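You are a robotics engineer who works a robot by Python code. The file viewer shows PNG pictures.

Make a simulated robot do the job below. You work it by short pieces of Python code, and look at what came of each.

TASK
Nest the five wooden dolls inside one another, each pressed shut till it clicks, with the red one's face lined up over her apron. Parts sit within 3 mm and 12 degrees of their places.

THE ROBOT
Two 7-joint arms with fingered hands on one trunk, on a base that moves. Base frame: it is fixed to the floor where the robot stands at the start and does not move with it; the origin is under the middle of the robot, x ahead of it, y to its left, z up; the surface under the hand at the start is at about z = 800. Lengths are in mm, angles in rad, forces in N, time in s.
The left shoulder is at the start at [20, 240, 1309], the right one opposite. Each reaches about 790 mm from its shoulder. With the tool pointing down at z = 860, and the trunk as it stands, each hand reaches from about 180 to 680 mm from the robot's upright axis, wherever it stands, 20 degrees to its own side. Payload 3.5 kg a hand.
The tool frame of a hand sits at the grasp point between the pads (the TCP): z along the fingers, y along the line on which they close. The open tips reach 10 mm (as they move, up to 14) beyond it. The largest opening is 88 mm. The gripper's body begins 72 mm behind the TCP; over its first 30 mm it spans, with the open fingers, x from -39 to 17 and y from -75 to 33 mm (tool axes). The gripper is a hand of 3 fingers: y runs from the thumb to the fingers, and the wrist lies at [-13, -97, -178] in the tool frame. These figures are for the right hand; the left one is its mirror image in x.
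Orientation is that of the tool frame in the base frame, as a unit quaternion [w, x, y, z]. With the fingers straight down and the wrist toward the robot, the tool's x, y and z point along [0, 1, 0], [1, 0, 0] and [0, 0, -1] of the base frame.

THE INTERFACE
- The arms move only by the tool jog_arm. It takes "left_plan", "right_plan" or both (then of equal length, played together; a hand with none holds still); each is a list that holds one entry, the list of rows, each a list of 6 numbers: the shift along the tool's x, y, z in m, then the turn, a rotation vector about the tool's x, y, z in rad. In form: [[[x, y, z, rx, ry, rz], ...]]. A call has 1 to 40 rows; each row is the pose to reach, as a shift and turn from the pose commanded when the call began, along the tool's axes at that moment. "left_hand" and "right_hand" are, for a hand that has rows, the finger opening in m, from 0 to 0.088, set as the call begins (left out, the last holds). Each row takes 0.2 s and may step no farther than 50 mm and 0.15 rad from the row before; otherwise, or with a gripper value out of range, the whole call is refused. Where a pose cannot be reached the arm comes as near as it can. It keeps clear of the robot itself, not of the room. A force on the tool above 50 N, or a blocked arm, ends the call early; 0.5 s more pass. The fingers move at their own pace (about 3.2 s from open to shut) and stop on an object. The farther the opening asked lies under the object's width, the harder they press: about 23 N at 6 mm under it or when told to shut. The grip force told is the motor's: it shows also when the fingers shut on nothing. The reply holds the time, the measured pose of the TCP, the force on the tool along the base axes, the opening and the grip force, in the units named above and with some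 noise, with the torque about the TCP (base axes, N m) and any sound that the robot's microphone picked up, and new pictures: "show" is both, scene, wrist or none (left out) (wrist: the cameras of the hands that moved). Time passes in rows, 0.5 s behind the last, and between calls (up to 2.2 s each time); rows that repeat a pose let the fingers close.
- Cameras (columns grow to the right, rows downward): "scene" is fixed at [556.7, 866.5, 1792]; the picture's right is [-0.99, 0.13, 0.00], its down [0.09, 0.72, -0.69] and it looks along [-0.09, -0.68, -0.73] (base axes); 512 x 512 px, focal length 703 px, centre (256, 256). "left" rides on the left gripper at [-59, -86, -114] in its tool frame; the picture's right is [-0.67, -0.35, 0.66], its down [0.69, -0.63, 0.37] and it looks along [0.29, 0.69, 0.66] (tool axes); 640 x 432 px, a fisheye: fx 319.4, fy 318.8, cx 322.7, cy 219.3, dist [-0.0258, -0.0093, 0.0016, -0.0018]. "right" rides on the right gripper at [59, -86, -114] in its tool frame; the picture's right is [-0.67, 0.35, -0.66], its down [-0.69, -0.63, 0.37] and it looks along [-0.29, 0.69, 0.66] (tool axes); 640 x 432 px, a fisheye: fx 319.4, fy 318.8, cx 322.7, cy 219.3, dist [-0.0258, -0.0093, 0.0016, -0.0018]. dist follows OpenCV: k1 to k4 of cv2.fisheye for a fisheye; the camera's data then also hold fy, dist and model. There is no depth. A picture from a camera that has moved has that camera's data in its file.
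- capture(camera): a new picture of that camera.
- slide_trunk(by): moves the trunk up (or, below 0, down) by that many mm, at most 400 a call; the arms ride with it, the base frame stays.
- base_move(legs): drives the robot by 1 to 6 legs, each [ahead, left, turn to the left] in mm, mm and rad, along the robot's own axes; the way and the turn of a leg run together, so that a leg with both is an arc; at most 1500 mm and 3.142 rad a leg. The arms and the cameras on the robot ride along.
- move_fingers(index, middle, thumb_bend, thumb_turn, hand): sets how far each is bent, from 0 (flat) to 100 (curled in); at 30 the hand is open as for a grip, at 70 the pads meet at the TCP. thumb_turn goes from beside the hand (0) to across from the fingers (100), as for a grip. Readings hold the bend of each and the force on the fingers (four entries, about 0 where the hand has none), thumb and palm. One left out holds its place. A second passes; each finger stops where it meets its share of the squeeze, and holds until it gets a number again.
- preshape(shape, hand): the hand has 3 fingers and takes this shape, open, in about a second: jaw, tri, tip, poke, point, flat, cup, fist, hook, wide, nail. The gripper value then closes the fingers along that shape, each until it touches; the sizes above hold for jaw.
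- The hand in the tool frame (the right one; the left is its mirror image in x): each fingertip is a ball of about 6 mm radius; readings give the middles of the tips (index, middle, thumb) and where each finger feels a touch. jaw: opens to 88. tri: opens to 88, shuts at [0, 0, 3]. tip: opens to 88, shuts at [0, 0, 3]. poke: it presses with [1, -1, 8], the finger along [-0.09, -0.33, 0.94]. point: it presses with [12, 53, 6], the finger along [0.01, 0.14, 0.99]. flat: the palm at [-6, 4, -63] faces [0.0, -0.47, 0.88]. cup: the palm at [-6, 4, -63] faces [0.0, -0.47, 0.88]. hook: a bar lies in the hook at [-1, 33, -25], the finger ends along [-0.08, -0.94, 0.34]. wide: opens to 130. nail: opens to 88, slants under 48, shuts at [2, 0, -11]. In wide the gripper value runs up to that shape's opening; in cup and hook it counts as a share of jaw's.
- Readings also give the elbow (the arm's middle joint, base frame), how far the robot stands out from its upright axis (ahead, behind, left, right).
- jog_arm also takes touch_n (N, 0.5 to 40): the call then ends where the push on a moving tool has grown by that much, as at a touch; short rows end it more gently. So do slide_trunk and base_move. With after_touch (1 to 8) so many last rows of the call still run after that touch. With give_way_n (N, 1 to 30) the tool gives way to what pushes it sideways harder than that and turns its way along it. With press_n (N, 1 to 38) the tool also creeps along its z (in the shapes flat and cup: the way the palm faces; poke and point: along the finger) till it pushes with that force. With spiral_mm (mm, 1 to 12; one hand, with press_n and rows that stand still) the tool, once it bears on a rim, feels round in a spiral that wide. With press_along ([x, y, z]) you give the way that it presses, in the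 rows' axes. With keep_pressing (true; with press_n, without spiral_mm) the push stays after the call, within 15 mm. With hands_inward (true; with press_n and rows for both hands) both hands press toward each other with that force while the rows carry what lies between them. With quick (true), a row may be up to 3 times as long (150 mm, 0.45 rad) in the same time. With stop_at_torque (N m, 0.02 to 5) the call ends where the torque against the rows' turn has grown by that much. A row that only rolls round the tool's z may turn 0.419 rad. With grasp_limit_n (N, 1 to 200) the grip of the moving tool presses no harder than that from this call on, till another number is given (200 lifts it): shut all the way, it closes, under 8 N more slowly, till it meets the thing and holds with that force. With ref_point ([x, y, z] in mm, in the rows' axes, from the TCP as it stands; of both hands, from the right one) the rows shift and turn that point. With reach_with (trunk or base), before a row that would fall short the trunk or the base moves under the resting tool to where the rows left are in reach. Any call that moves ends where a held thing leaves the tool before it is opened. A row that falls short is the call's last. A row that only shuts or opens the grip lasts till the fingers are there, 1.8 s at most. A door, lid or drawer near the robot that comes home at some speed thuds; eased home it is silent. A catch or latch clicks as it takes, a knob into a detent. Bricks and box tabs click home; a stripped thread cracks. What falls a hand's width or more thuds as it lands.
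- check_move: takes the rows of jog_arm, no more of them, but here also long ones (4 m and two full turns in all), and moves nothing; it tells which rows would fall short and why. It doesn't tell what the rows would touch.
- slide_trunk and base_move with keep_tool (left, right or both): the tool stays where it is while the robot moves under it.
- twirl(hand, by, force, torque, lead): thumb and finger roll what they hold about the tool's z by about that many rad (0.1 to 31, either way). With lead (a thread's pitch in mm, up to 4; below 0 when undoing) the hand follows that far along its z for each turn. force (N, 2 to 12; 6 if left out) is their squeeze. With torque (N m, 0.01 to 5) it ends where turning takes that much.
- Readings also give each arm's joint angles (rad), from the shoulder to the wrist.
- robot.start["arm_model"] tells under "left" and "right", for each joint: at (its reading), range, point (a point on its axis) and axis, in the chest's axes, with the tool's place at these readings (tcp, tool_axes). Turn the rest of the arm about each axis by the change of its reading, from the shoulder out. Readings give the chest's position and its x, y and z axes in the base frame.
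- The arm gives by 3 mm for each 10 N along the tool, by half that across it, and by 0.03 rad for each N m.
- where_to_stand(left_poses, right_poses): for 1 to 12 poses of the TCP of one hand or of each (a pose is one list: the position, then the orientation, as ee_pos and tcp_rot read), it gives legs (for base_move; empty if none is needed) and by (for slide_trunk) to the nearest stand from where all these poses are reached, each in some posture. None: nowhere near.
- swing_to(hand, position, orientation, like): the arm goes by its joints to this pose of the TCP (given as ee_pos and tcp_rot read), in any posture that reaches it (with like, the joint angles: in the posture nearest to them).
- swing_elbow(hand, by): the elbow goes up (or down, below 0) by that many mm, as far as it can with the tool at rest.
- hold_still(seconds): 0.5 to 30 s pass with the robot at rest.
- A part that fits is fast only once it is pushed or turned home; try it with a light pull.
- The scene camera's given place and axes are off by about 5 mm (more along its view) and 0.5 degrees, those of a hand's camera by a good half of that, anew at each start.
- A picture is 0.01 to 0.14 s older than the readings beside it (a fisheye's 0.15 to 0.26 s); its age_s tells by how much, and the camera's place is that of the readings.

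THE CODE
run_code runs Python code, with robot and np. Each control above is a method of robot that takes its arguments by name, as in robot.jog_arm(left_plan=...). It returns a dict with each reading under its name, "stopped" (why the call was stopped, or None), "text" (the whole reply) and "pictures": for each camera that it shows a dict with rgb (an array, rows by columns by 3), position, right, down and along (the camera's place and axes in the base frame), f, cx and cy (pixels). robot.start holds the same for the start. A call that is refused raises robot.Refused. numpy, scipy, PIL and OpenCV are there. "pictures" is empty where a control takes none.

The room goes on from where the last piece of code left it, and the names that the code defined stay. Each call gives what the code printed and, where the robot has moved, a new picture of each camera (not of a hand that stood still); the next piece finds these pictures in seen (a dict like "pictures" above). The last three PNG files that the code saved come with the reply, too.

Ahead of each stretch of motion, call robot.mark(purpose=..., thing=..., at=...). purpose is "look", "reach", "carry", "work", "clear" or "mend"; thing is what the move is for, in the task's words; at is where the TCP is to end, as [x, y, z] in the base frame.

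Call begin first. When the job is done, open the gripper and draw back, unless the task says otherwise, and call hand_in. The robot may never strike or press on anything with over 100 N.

Request:
begin()

```text
The code runs in /workdir/runs/start0.
time: 0.0
left_ee_pos: [398.4, 251.1, 1073.7]
left_tcp_rot: [0.0, 0.706, 0.708, 0.0]
left_wrist_force: [0.6, 0.0, -0.2]
left_moment: [0.01, 0.01, 0.01]
left_opening: 87.8
left_gripper_force: 0.1
left_shape: jaw
left_bend: [30.0, 30.0, 30.0, 97.0]
left_finger forces: [0.1, 0.1, 0.0, 0.0, 0.0, 0.0]
left_fingertips: [[-5.2, 49.5, 1.6], [8.7, 50.4, 2.9], [0.3, -50.2, 0.8]]
left_joint angles: [0.267, 0.229, 0.059, 2.323, 1.169, -2.473, 1.136]
left_elbow: [124.6, 305.9, 1031.3]
right_ee_pos: [391.2, -104.7, 1052.8]
right_tcp_rot: [-0.001, 0.707, 0.707, -0.001]
right_wrist_force: [-0.3, 0.2, 0.3]
right_moment: [-0.02, -0.01, 0.0]
right_opening: 87.4
right_gripper_force: 0.0
right_shape: jaw
right_bend: [30.0, 30.0, 30.0, 97.0]
right_finger forces: [0.0, 0.1, 0.0, 0.0, 0.1, 0.1]
right_fingertips: [[4.5, 49.6, 2.2], [-9.4, 49.5, 2.8], [-0.2, -49.9, 1.0]]
right_joint angles: [0.241, -0.141, -0.312, 2.234, 0.576, -2.354, 1.086]
right_elbow: [107.6, -184.0, 1022.7]
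trunk travel left (down, up): [-382.0, 73.0]
robot x, y, heading: [-0.4, -0.4, -0.003]
stands out: [463.0, 230.0, 362.0, 303.0]
chest position: [-24.5, 0.9, 1307.5]
chest axes: [[0.9999, 0.0, -0.0166], [0.0, 1.0, -0.0006], [0.0166, 0.0006, 0.9999]]
at 0 s; pictures: scene, right, left
```

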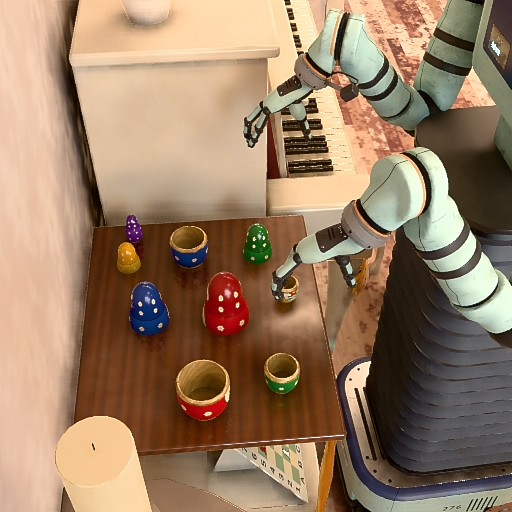

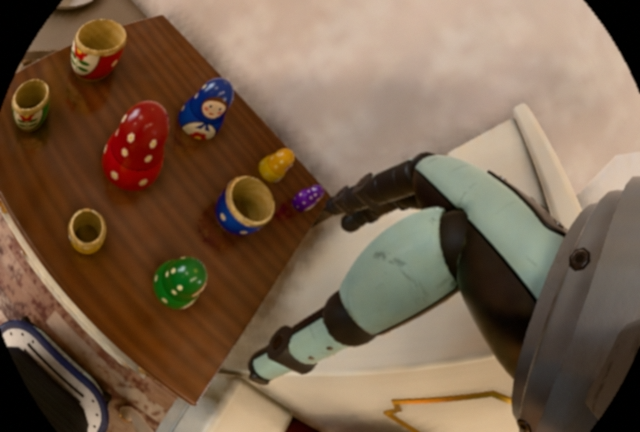

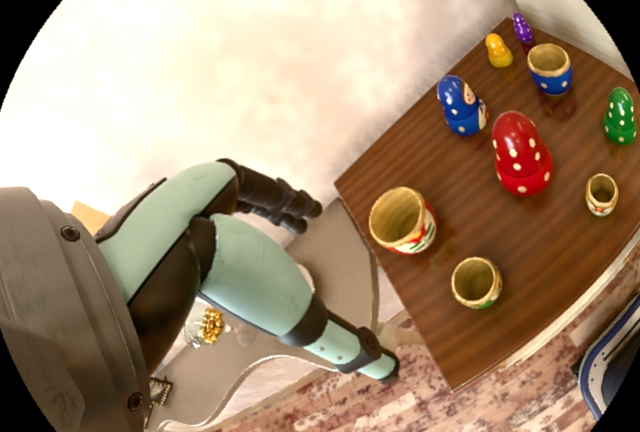

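```python
import cv2, json
from PIL import Image
S=robot.start
print(S.keys())
for k,v in S['pictures'].items():
    print(k,{a:(b if a!='rgb' else b.shape) for a,b in v.items()})
print(S['arm_model'])
P0=S['pictures']
def crop(p,box,s,name):
    im=Image.fromarray(p['rgb']).crop(box); im=im.resize((im.width*s,im.height*s),Image.BICUBIC); im.save(name)
crop(P0['scene'],(90,190,330,440),5,'a.png')
crop(P0['right'],(0,0,340,330),4,'b.png')
crop(P0['left'],(340,0,640,330),4,'c.png')
print([m for m in dir(robot) if not m.startswith('_')])
```

```text
dict_keys(['stopped', 'text', 'time', 'left_ee_pos', 'left_tcp_rot', 'left_wrist_force', 'left_moment', 'left_opening', 'left_gripper_force', 'left_shape', 'left_bend', 'left_finger forces', 'left_fingertips', 'left_joint angles', 'left_elbow', 'right_ee_pos', 'right_tcp_rot', 'right_wrist_force', 'right_moment', 'right_opening', 'right_gripper_force', 'right_shape', 'right_bend', 'right_finger forces', 'right_fingertips', 'right_joint angles', 'right_elbow', 'trunk travel left (down, up)', 'robot x, y, heading', 'stands out', 'chest position', 'chest axes', 'pictures', 'arm_model'])
scene {'position': array([ 556.7,  866.5, 1792. ]), 'right': array([-0.9921,  0.1254,  0.    ]), 'down': array([ 0.091 ,  0.72  , -0.6879]), 'along': array([-0.0863, -0.6825, -0.7258]), 'f': 703.4, 'cx': 256.0, 'cy': 256.0, 'age_s': 0.019, 'rgb': (512, 512, 3)}
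right {'position': array([ 306. ,  -46.5, 1165.3]), 'right': array([ 0.3494, -0.6694,  0.6556]), 'down': array([-0.6297, -0.686 , -0.3647]), 'along': array([ 0.6938, -0.2854, -0.6612]), 'f': 319.4, 'cx': 322.7, 'cy': 219.3, 'fy': 318.8, 'dist': array([-0.0258, -0.0093,  0.0016, -0.0018]), 'model': 'fisheye', 'age_s': 0.198, 'rgb': (432, 640, 3)}
left {'position': array([ 312.9,  191.5, 1189. ]), 'right': array([-0.3491, -0.6709, -0.6543]), 'down': array([-0.6302,  0.6848, -0.366 ]), 'along': array([ 0.6935,  0.2846, -0.6619]), 'f': 319.4, 'cx': 322.7, 'cy': 219.3, 'fy': 318.8, 'dist': array([-0.0258, -0.0093,  0.0016, -0.0018]), 'model': 'fisheye', 'age_s': 0.217, 'rgb': (432, 640, 3)}
{'left': {'at': [0.26738, 0.22829, 0.05986, 2.32286, 1.16902, -2.47296, 1.13656], 'range': [[-1.15192, 2.96706], [-0.40143, 2.56563], [-2.56563, 2.56563], [0.03491, 2.51327], [-2.86234, 2.86234], [-2.86234, 2.86234], [-3.00197, 3.00197]], 'point': [[38.3, 172.2, 1.3], [43.6, 239.4, 2.0], [67.5, 258.9, -82.9], [151.1, 304.0, -273.3], [223.5, 293.3, -211.3], [325.2, 261.8, -48.6], [359.0, 261.8, -92.0]], 'axis': [[0.0004, -0.9552, -0.2961], [0.9642, -0.0782, 0.2535], [-0.2646, -0.2164, 0.9398], [0.0392, -0.9761, -0.2137], [-0.5229, 0.1622, -0.8368], [-0.9269, -0.3645, -0.0891], [-0.6151, -0.0008, 0.7884]], 'slides': [False, False, False, False, False, False, False], 'tcp': [425.0, 249.3, -224.8], 'tool_axes': [[-0.0003, 1.0, 0.0008], [0.9999, 0.0003, 0.0167], [0.0167, 0.0008, -0.9999]]}, 'right': {'at': [0.24155, -0.14207, -0.31172, 2.23402, 0.57613, -2.35358, 1.08647], 'range': [[-1.15192, 2.96706], [-0.40143, 2.56563], [-2.56563, 2.56563], [0.03491, 2.51327], [-2.86234, 2.86234], [-2.86234, 2.86234], [-3.00197, 3.00197]], 'point': [[38.3, -173.8, 1.1], [43.1, -241.0, 1.6], [62.7, -227.5, -85.6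], [134.4, -185.2, -281.4], [207.3, -157.0, -225.8], [317.9, -118.4, -70.7], [351.8, -118.4, -114.1]], 'axis': [[-0.0004, -0.9555, 0.2949], [-0.9707, -0.0706, -0.2298], [0.2174, 0.1499, -0.9645], [0.3952, -0.917, -0.0534], [0.5694, 0.1989, 0.7977], [0.9118, -0.4033, 0.0767], [0.6151, 0.0003, -0.7885]], 'slides': [False, False, False, False, False, False, False], 'tcp': [417.8, -105.6, -246.9], 'tool_axes': [[0.0001, 1.0, 0.0005], [0.9999, -0.0001, 0.0167], [0.0167, 0.0005, -0.9999]]}}
['Refused', 'start']
at 0 s; pictures: a.png, b.png, c.png
```

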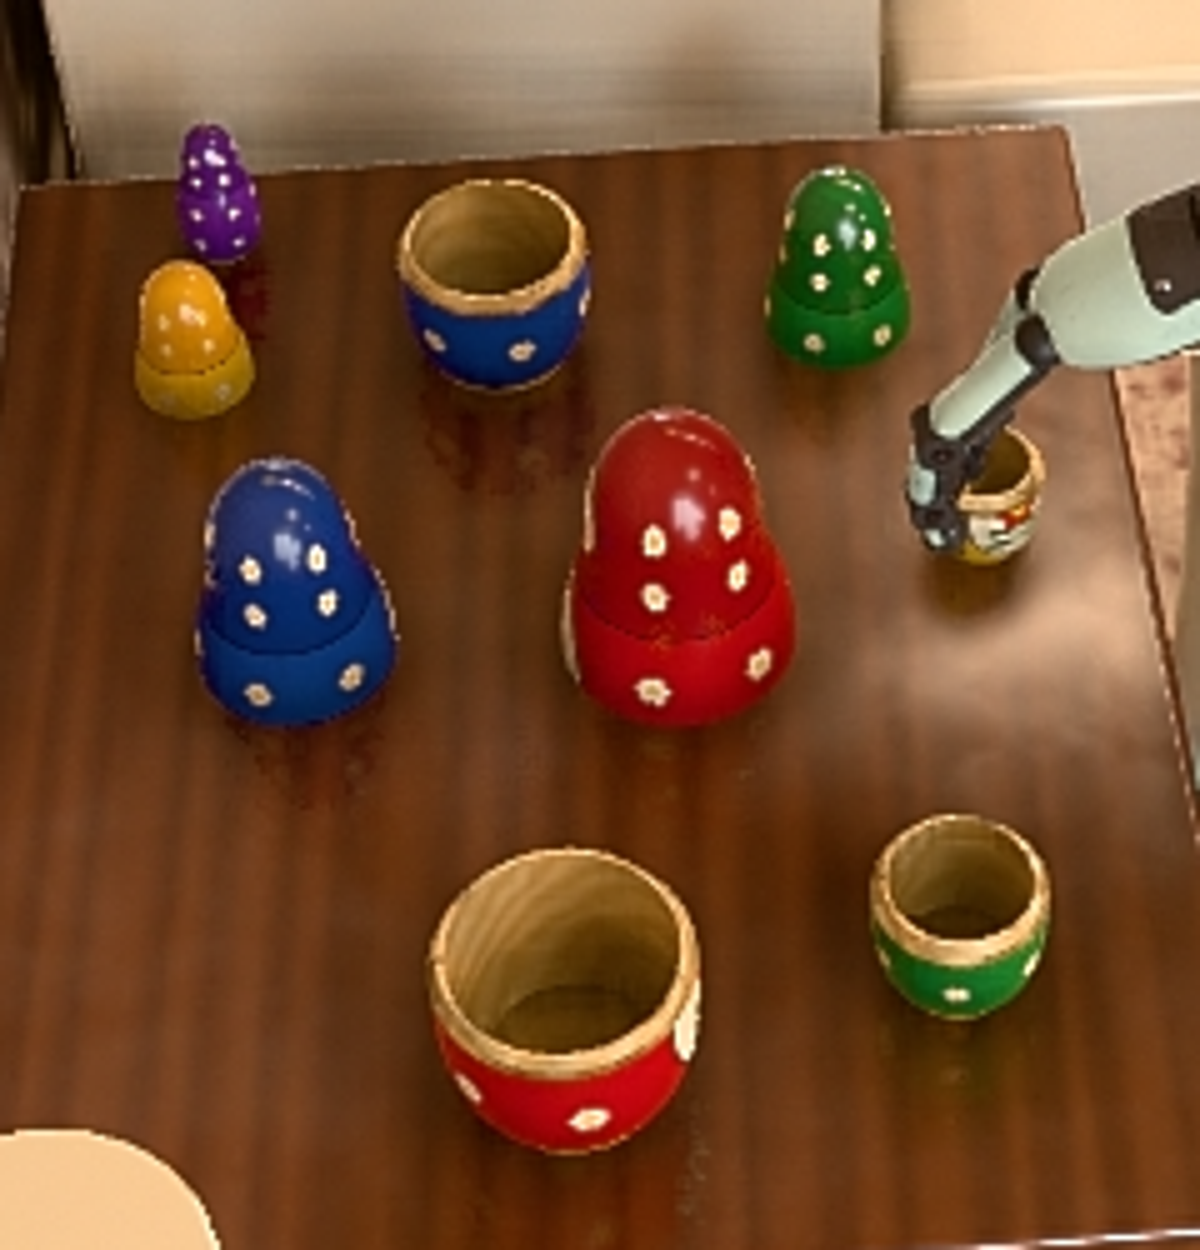

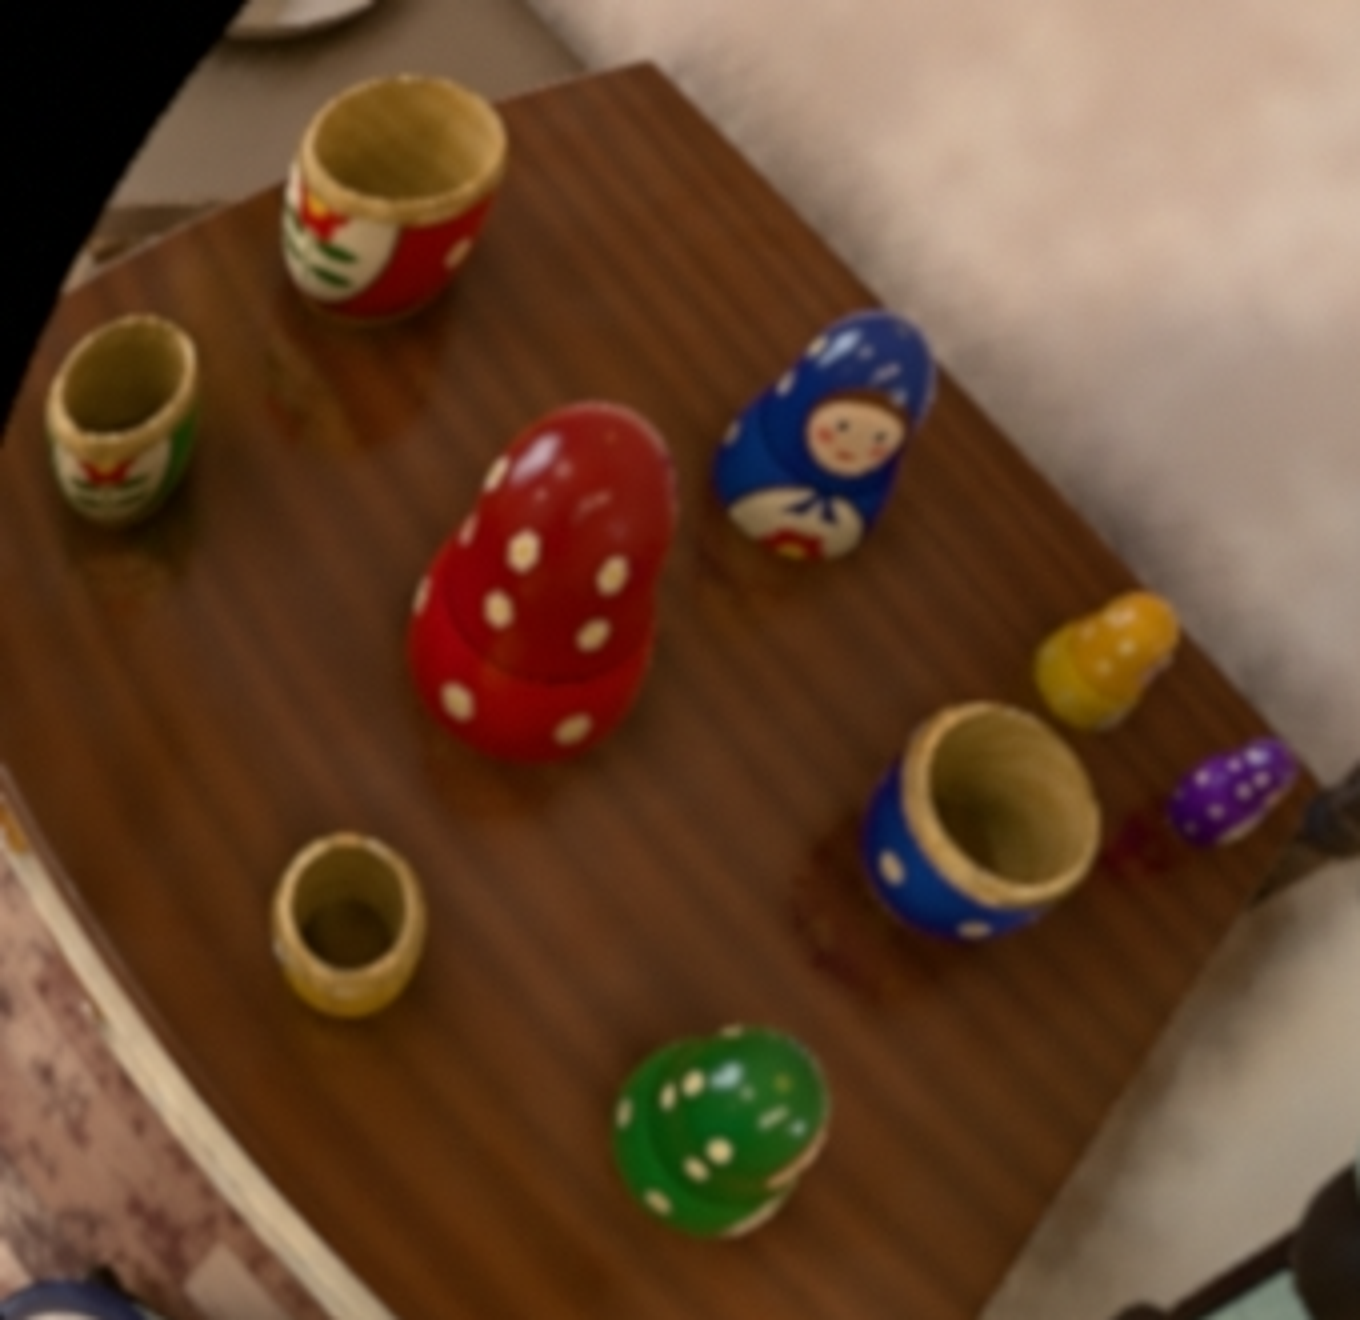

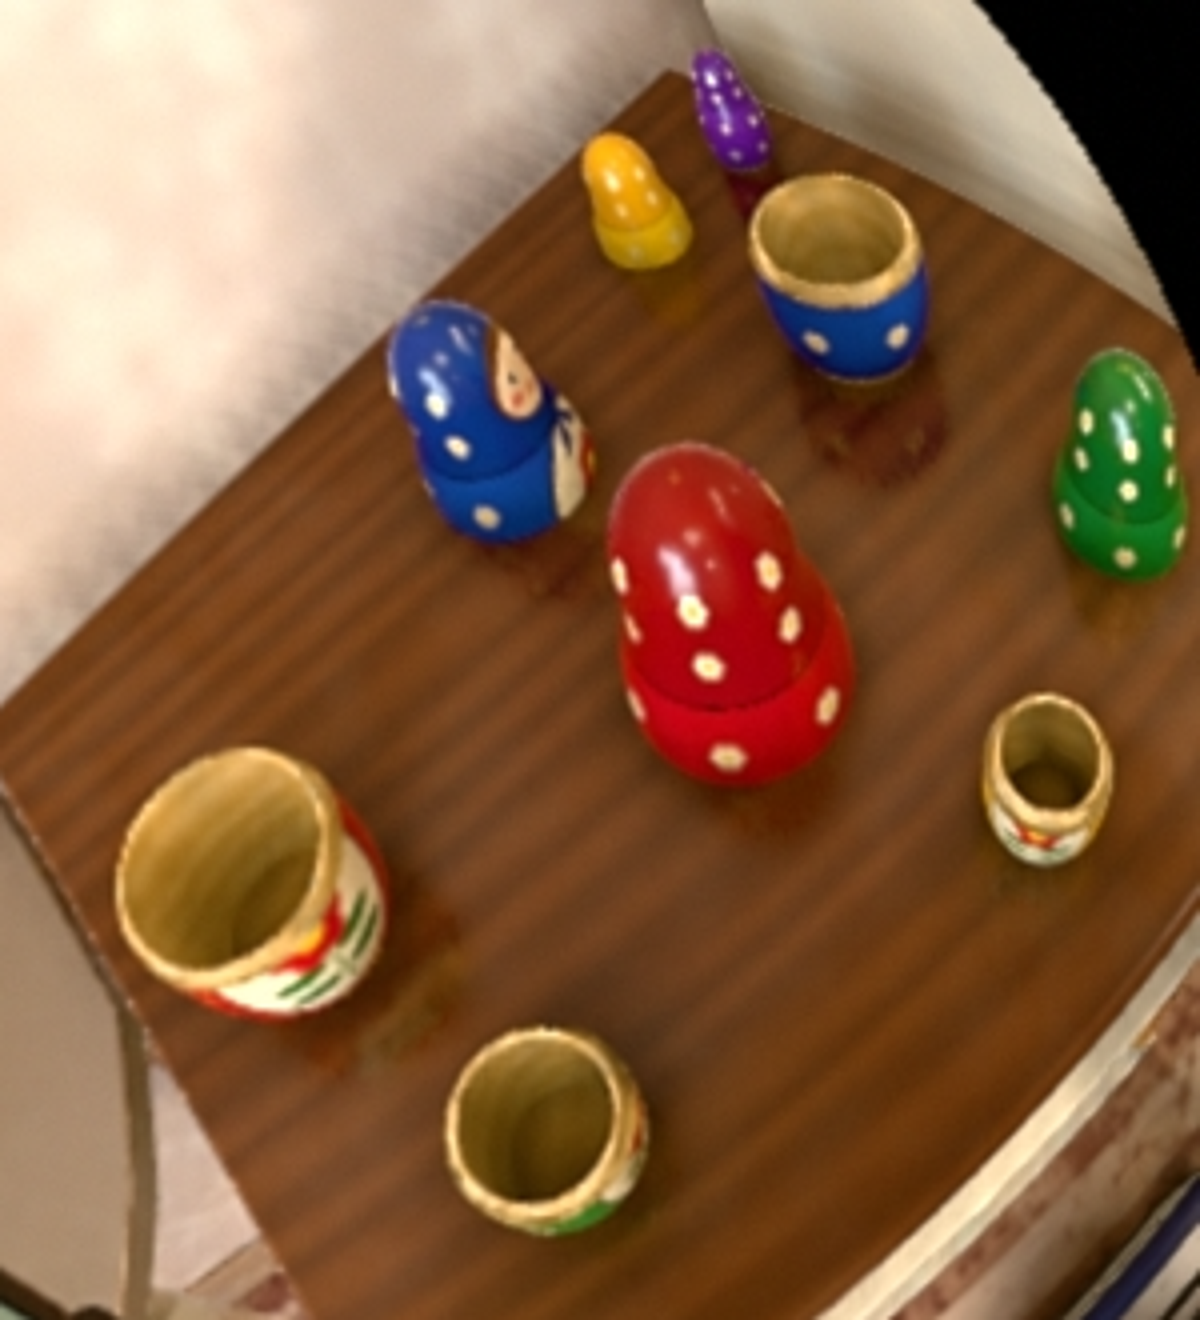

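```python
from scipy.spatial.transform import Rotation as Rot
from scipy.optimize import least_squares
def camR(p): 
    M=np.array([p['right'],p['down'],p['along']]).T
    U,_,V=np.linalg.svd(M); return U@V
def proj(p,X):
    X=np.atleast_2d(X); c=(X-p['position'])@camR(p)
    if p.get('model')=='fisheye':
        r=np.hypot(c[:,0],c[:,1]); th=np.arctan2(r,c[:,2]); k=p['dist']
        td=th*(1+k[0]*th**2+k[1]*th**4+k[2]*th**6+k[3]*th**8); s=td/np.maximum(r,1e-9)
        return np.c_[p['f']*c[:,0]*s+p['cx'],p['fy']*c[:,1]*s+p['cy']]
    return np.c_[p['f']*c[:,0]/c[:,2]+p['cx'],p['f']*c[:,1]/c[:,2]+p['cy']]
def ray(p,uv):
    uv=np.atleast_2d(np.array(uv,float))
    x=(uv[:,0]-p['cx'])/p['f']; y=(uv[:,1]-p['cy'])/p.get('fy',p['f'])
    if p.get('model')=='fisheye':
        td=np.hypot(x,y); th=td.copy(); k=p['dist']
        for _ in range(15): th=td/(1+k[0]*th**2+k[1]*th**4+k[2]*th**6+k[3]*th**8)
        s=np.sin(th)/np.maximum(td,1e-9); d=np.c_[x*s,y*s,np.cos(th)]
    else:
        d=np.c_[x,y,np.ones_like(x)]; d/=np.linalg.norm(d,axis=1)[:,None]
    return d@camR(p).T
def onz(p,uv,z):
    d=ray(p,uv); return p['position']+d*((z-p['position'][2])/d[:,2])[:,None]
def tri(obs):
    A=np.zeros((3,3));b=np.zeros(3)
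    for p,uv in obs:
        d=ray(p,uv)[0]; M=np.eye(3)-np.outer(d,d); A+=M; b+=M@p['position']
    X=np.linalg.solve(A,b)
    return X,[np.round(proj(p,X)[0]-uv,1) for p,uv in obs]
def avgcap(cam,n=6):
    rs=[robot.capture(camera=cam) for _ in range(n)]
    ps=[r['pictures'][cam] for r in rs]
    p=dict(ps[-1]); p['rgb']=np.mean([q['rgb'].astype(float) for q in ps],0).round().astype(np.uint8)
    for k in('position','right','down','along'): p[k]=np.mean([q[k] for q in ps],0)
    return p,rs
r=robot.capture(camera='left'); print(r.keys(), r['text'])
r=robot.capture(camera='left'); print({a:b for a,b in r['pictures']['left'].items() if a!='rgb'}, r['text'])
a=lambda u,v:(90+u/5,190+v/5); b=lambda u,v:(u/4,v/4); c=lambda u,v:(340+u/4,v/4)
pts={'RB':(a(566,955),b(402,140),c(228,862)),'GB':(a(960,882),b(122,380),c(537,1120)),'BB':(a(492,240),b(1005,800),c(835,235)),'YB':(a(992,465),b(352,905),c(1047,758)),
'RT':(a(672,445),b(610,455),c(690,490)),'BT':(a(275,480),b(895,340),c(430,325)),'GT':(a(838,185),b(790,1080),c(1118,365)),'YT':(a(180,275),b(1160,612),c(608,145)),'P':(a(208,135),b(1285,755),c(706,56))}
for k,(s,rr,l) in pts.items():
    X,e=tri([(P0['scene'],s),(P0['right'],rr),(P0['left'],l)]); print(k,X.round(1),e)
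print(tri([(P0['right'],b(650,62)),(P0['left'],(334,183))]))
print(tri([(P0['scene'],a(20,187)),(P0['left'],c(668,70))]))
print(tri([(P0['scene'],a(1063,127)),(P0['right'],(194,405))]))
print(tri([(P0['scene'],(345,434)),(P0['left'],(452,391))]))
```

```text
dict_keys(['stopped', 'text', 'taken', 'pictures']) taken
{'position': array([ 312.9,  191.5, 1189. ]), 'right': array([-0.3491, -0.6709, -0.6543]), 'down': array([-0.6302,  0.6848, -0.366 ]), 'along': array([ 0.6935,  0.2846, -0.6619]), 'f': 319.4, 'cx': 322.7, 'cy': 219.3, 'fy': 318.8, 'dist': array([-0.0258, -0.0093,  0.0016, -0.0018]), 'model': 'fisheye', 'age_s': 0.217} taken
RB [562.  243.8 861.9] [array([-0.5, -2.2]), array([0.2, 2.2]), array([-3. ,  2.7])]
GB [433.1 220.2 842.9] [array([-0.4, -1.7]), array([0.6, 1.8]), array([-2.7,  2.8])]
BB [564.6 -83.9 852.6] [array([ 0.4, -1.8]), array([0.7, 1. ]), array([-1.6,  2.2])]
YB [395.2  34.8 834.5] [array([-1.6, -2.1]), array([-0.9,  1.6]), array([-1.3,  3.3])]
RT [510.4  66.5 897.9] [array([-0.3, -2.6]), array([-0.6,  2.4]), array([-3. ,  2.8])]
BT [645.5  56.2 885.1] [array([ 0.1, -1.7]), array([0.7, 0.9]), array([-1.3,  2.3])]
GT [435.4 -82.2 869.5] [array([-0.9, -2.5]), array([-0.8,  0.5]), array([-0.6,  3.3])]
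YT [682.2 -81.2 852.9] [array([ 0.1, -2.3]), array([-0.2,  1.3]), array([-1.7,  2. ])]
P [ 671.2 -152.   858.2] [array([-0.1, -2.6]), array([-0.6,  0.8]), array([-1.,  2.])]
(array([764.04006276, 300.73978834, 803.59033244]), [array([ 0., -0.]), array([0., 0.])])
(array([ 756.43226627, -203.52107323,  789.80213134]), [array([-0.3, -2.1]), array([-0.1,  1.9])])
(array([ 326.14804326, -181.38502012,  787.39863101]), [array([0.1, 0. ]), array([ 0.2, -0.1])])
(array([347.93239916, 324.73936054, 786.91416432]), [array([-1.4, -0.2]), array([0.3, 1.6])])
at 0 s; pictures: none, as the robot has not moved
```

```python
r1=robot.capture(camera='left')['pictures']['left']; print(np.abs(r1['rgb'].astype(int)-P0['left']['rgb']).mean())
def zoom(p,X,half,s):
    u,v=proj(p,X)[0]; u=int(u);v=int(v)
    return np.array(Image.fromarray(p['rgb']).crop((u-half,v-half,u+half,v+half)).resize((2*half*s,2*half*s),Image.LANCZOS))
rows=[]
for X in ([562,244,830],[510,66,840]):
    rows.append(np.hstack([zoom(P0[c_],np.array(X),50,6) for c_ in('scene','right','left')]))
Image.fromarray(np.vstack(rows)).save('a.png')
crop(P0['scene'],(0,0,512,512),3,'b.png')
crop(P0['right'],(0,0,640,432),2,'c.png')
print('piano top far corner',tri([(P0['scene'],(69,57)),(P0['right'],(522,103))]))
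for uv in [(267,205),(267,180),(270,60),(279,50)]:
    d=ray(P0['scene'],uv)[0]; 
    print(uv,[ (P0['scene']['position']+d*(y-866.5)/d[1]).round() for y in(-230,-260,-290)])
```

```text
0.9148558063271605
piano top far corner (array([ 734.53836356, -214.55797288, 1169.55398913]), [array([ 0.1, -1.1]), array([-1.2, -0.2])])
(267, 205) [array([ 394., -230.,  781.]), array([ 390., -260.,  753.]), array([ 386., -290.,  725.])]
(267, 180) [array([ 395., -230.,  850.]), array([ 391., -260.,  824.]), array([ 386., -290.,  799.])]
(270, 60) [array([ 393., -230., 1127.]), array([ 389., -260., 1109.]), array([ 384., -290., 1091.])]
(279, 50) [array([ 377., -230., 1146.]), array([ 373., -260., 1128.]), array([ 368., -290., 1110.])]
at 0 s; pictures: a.png, b.png, c.png
```

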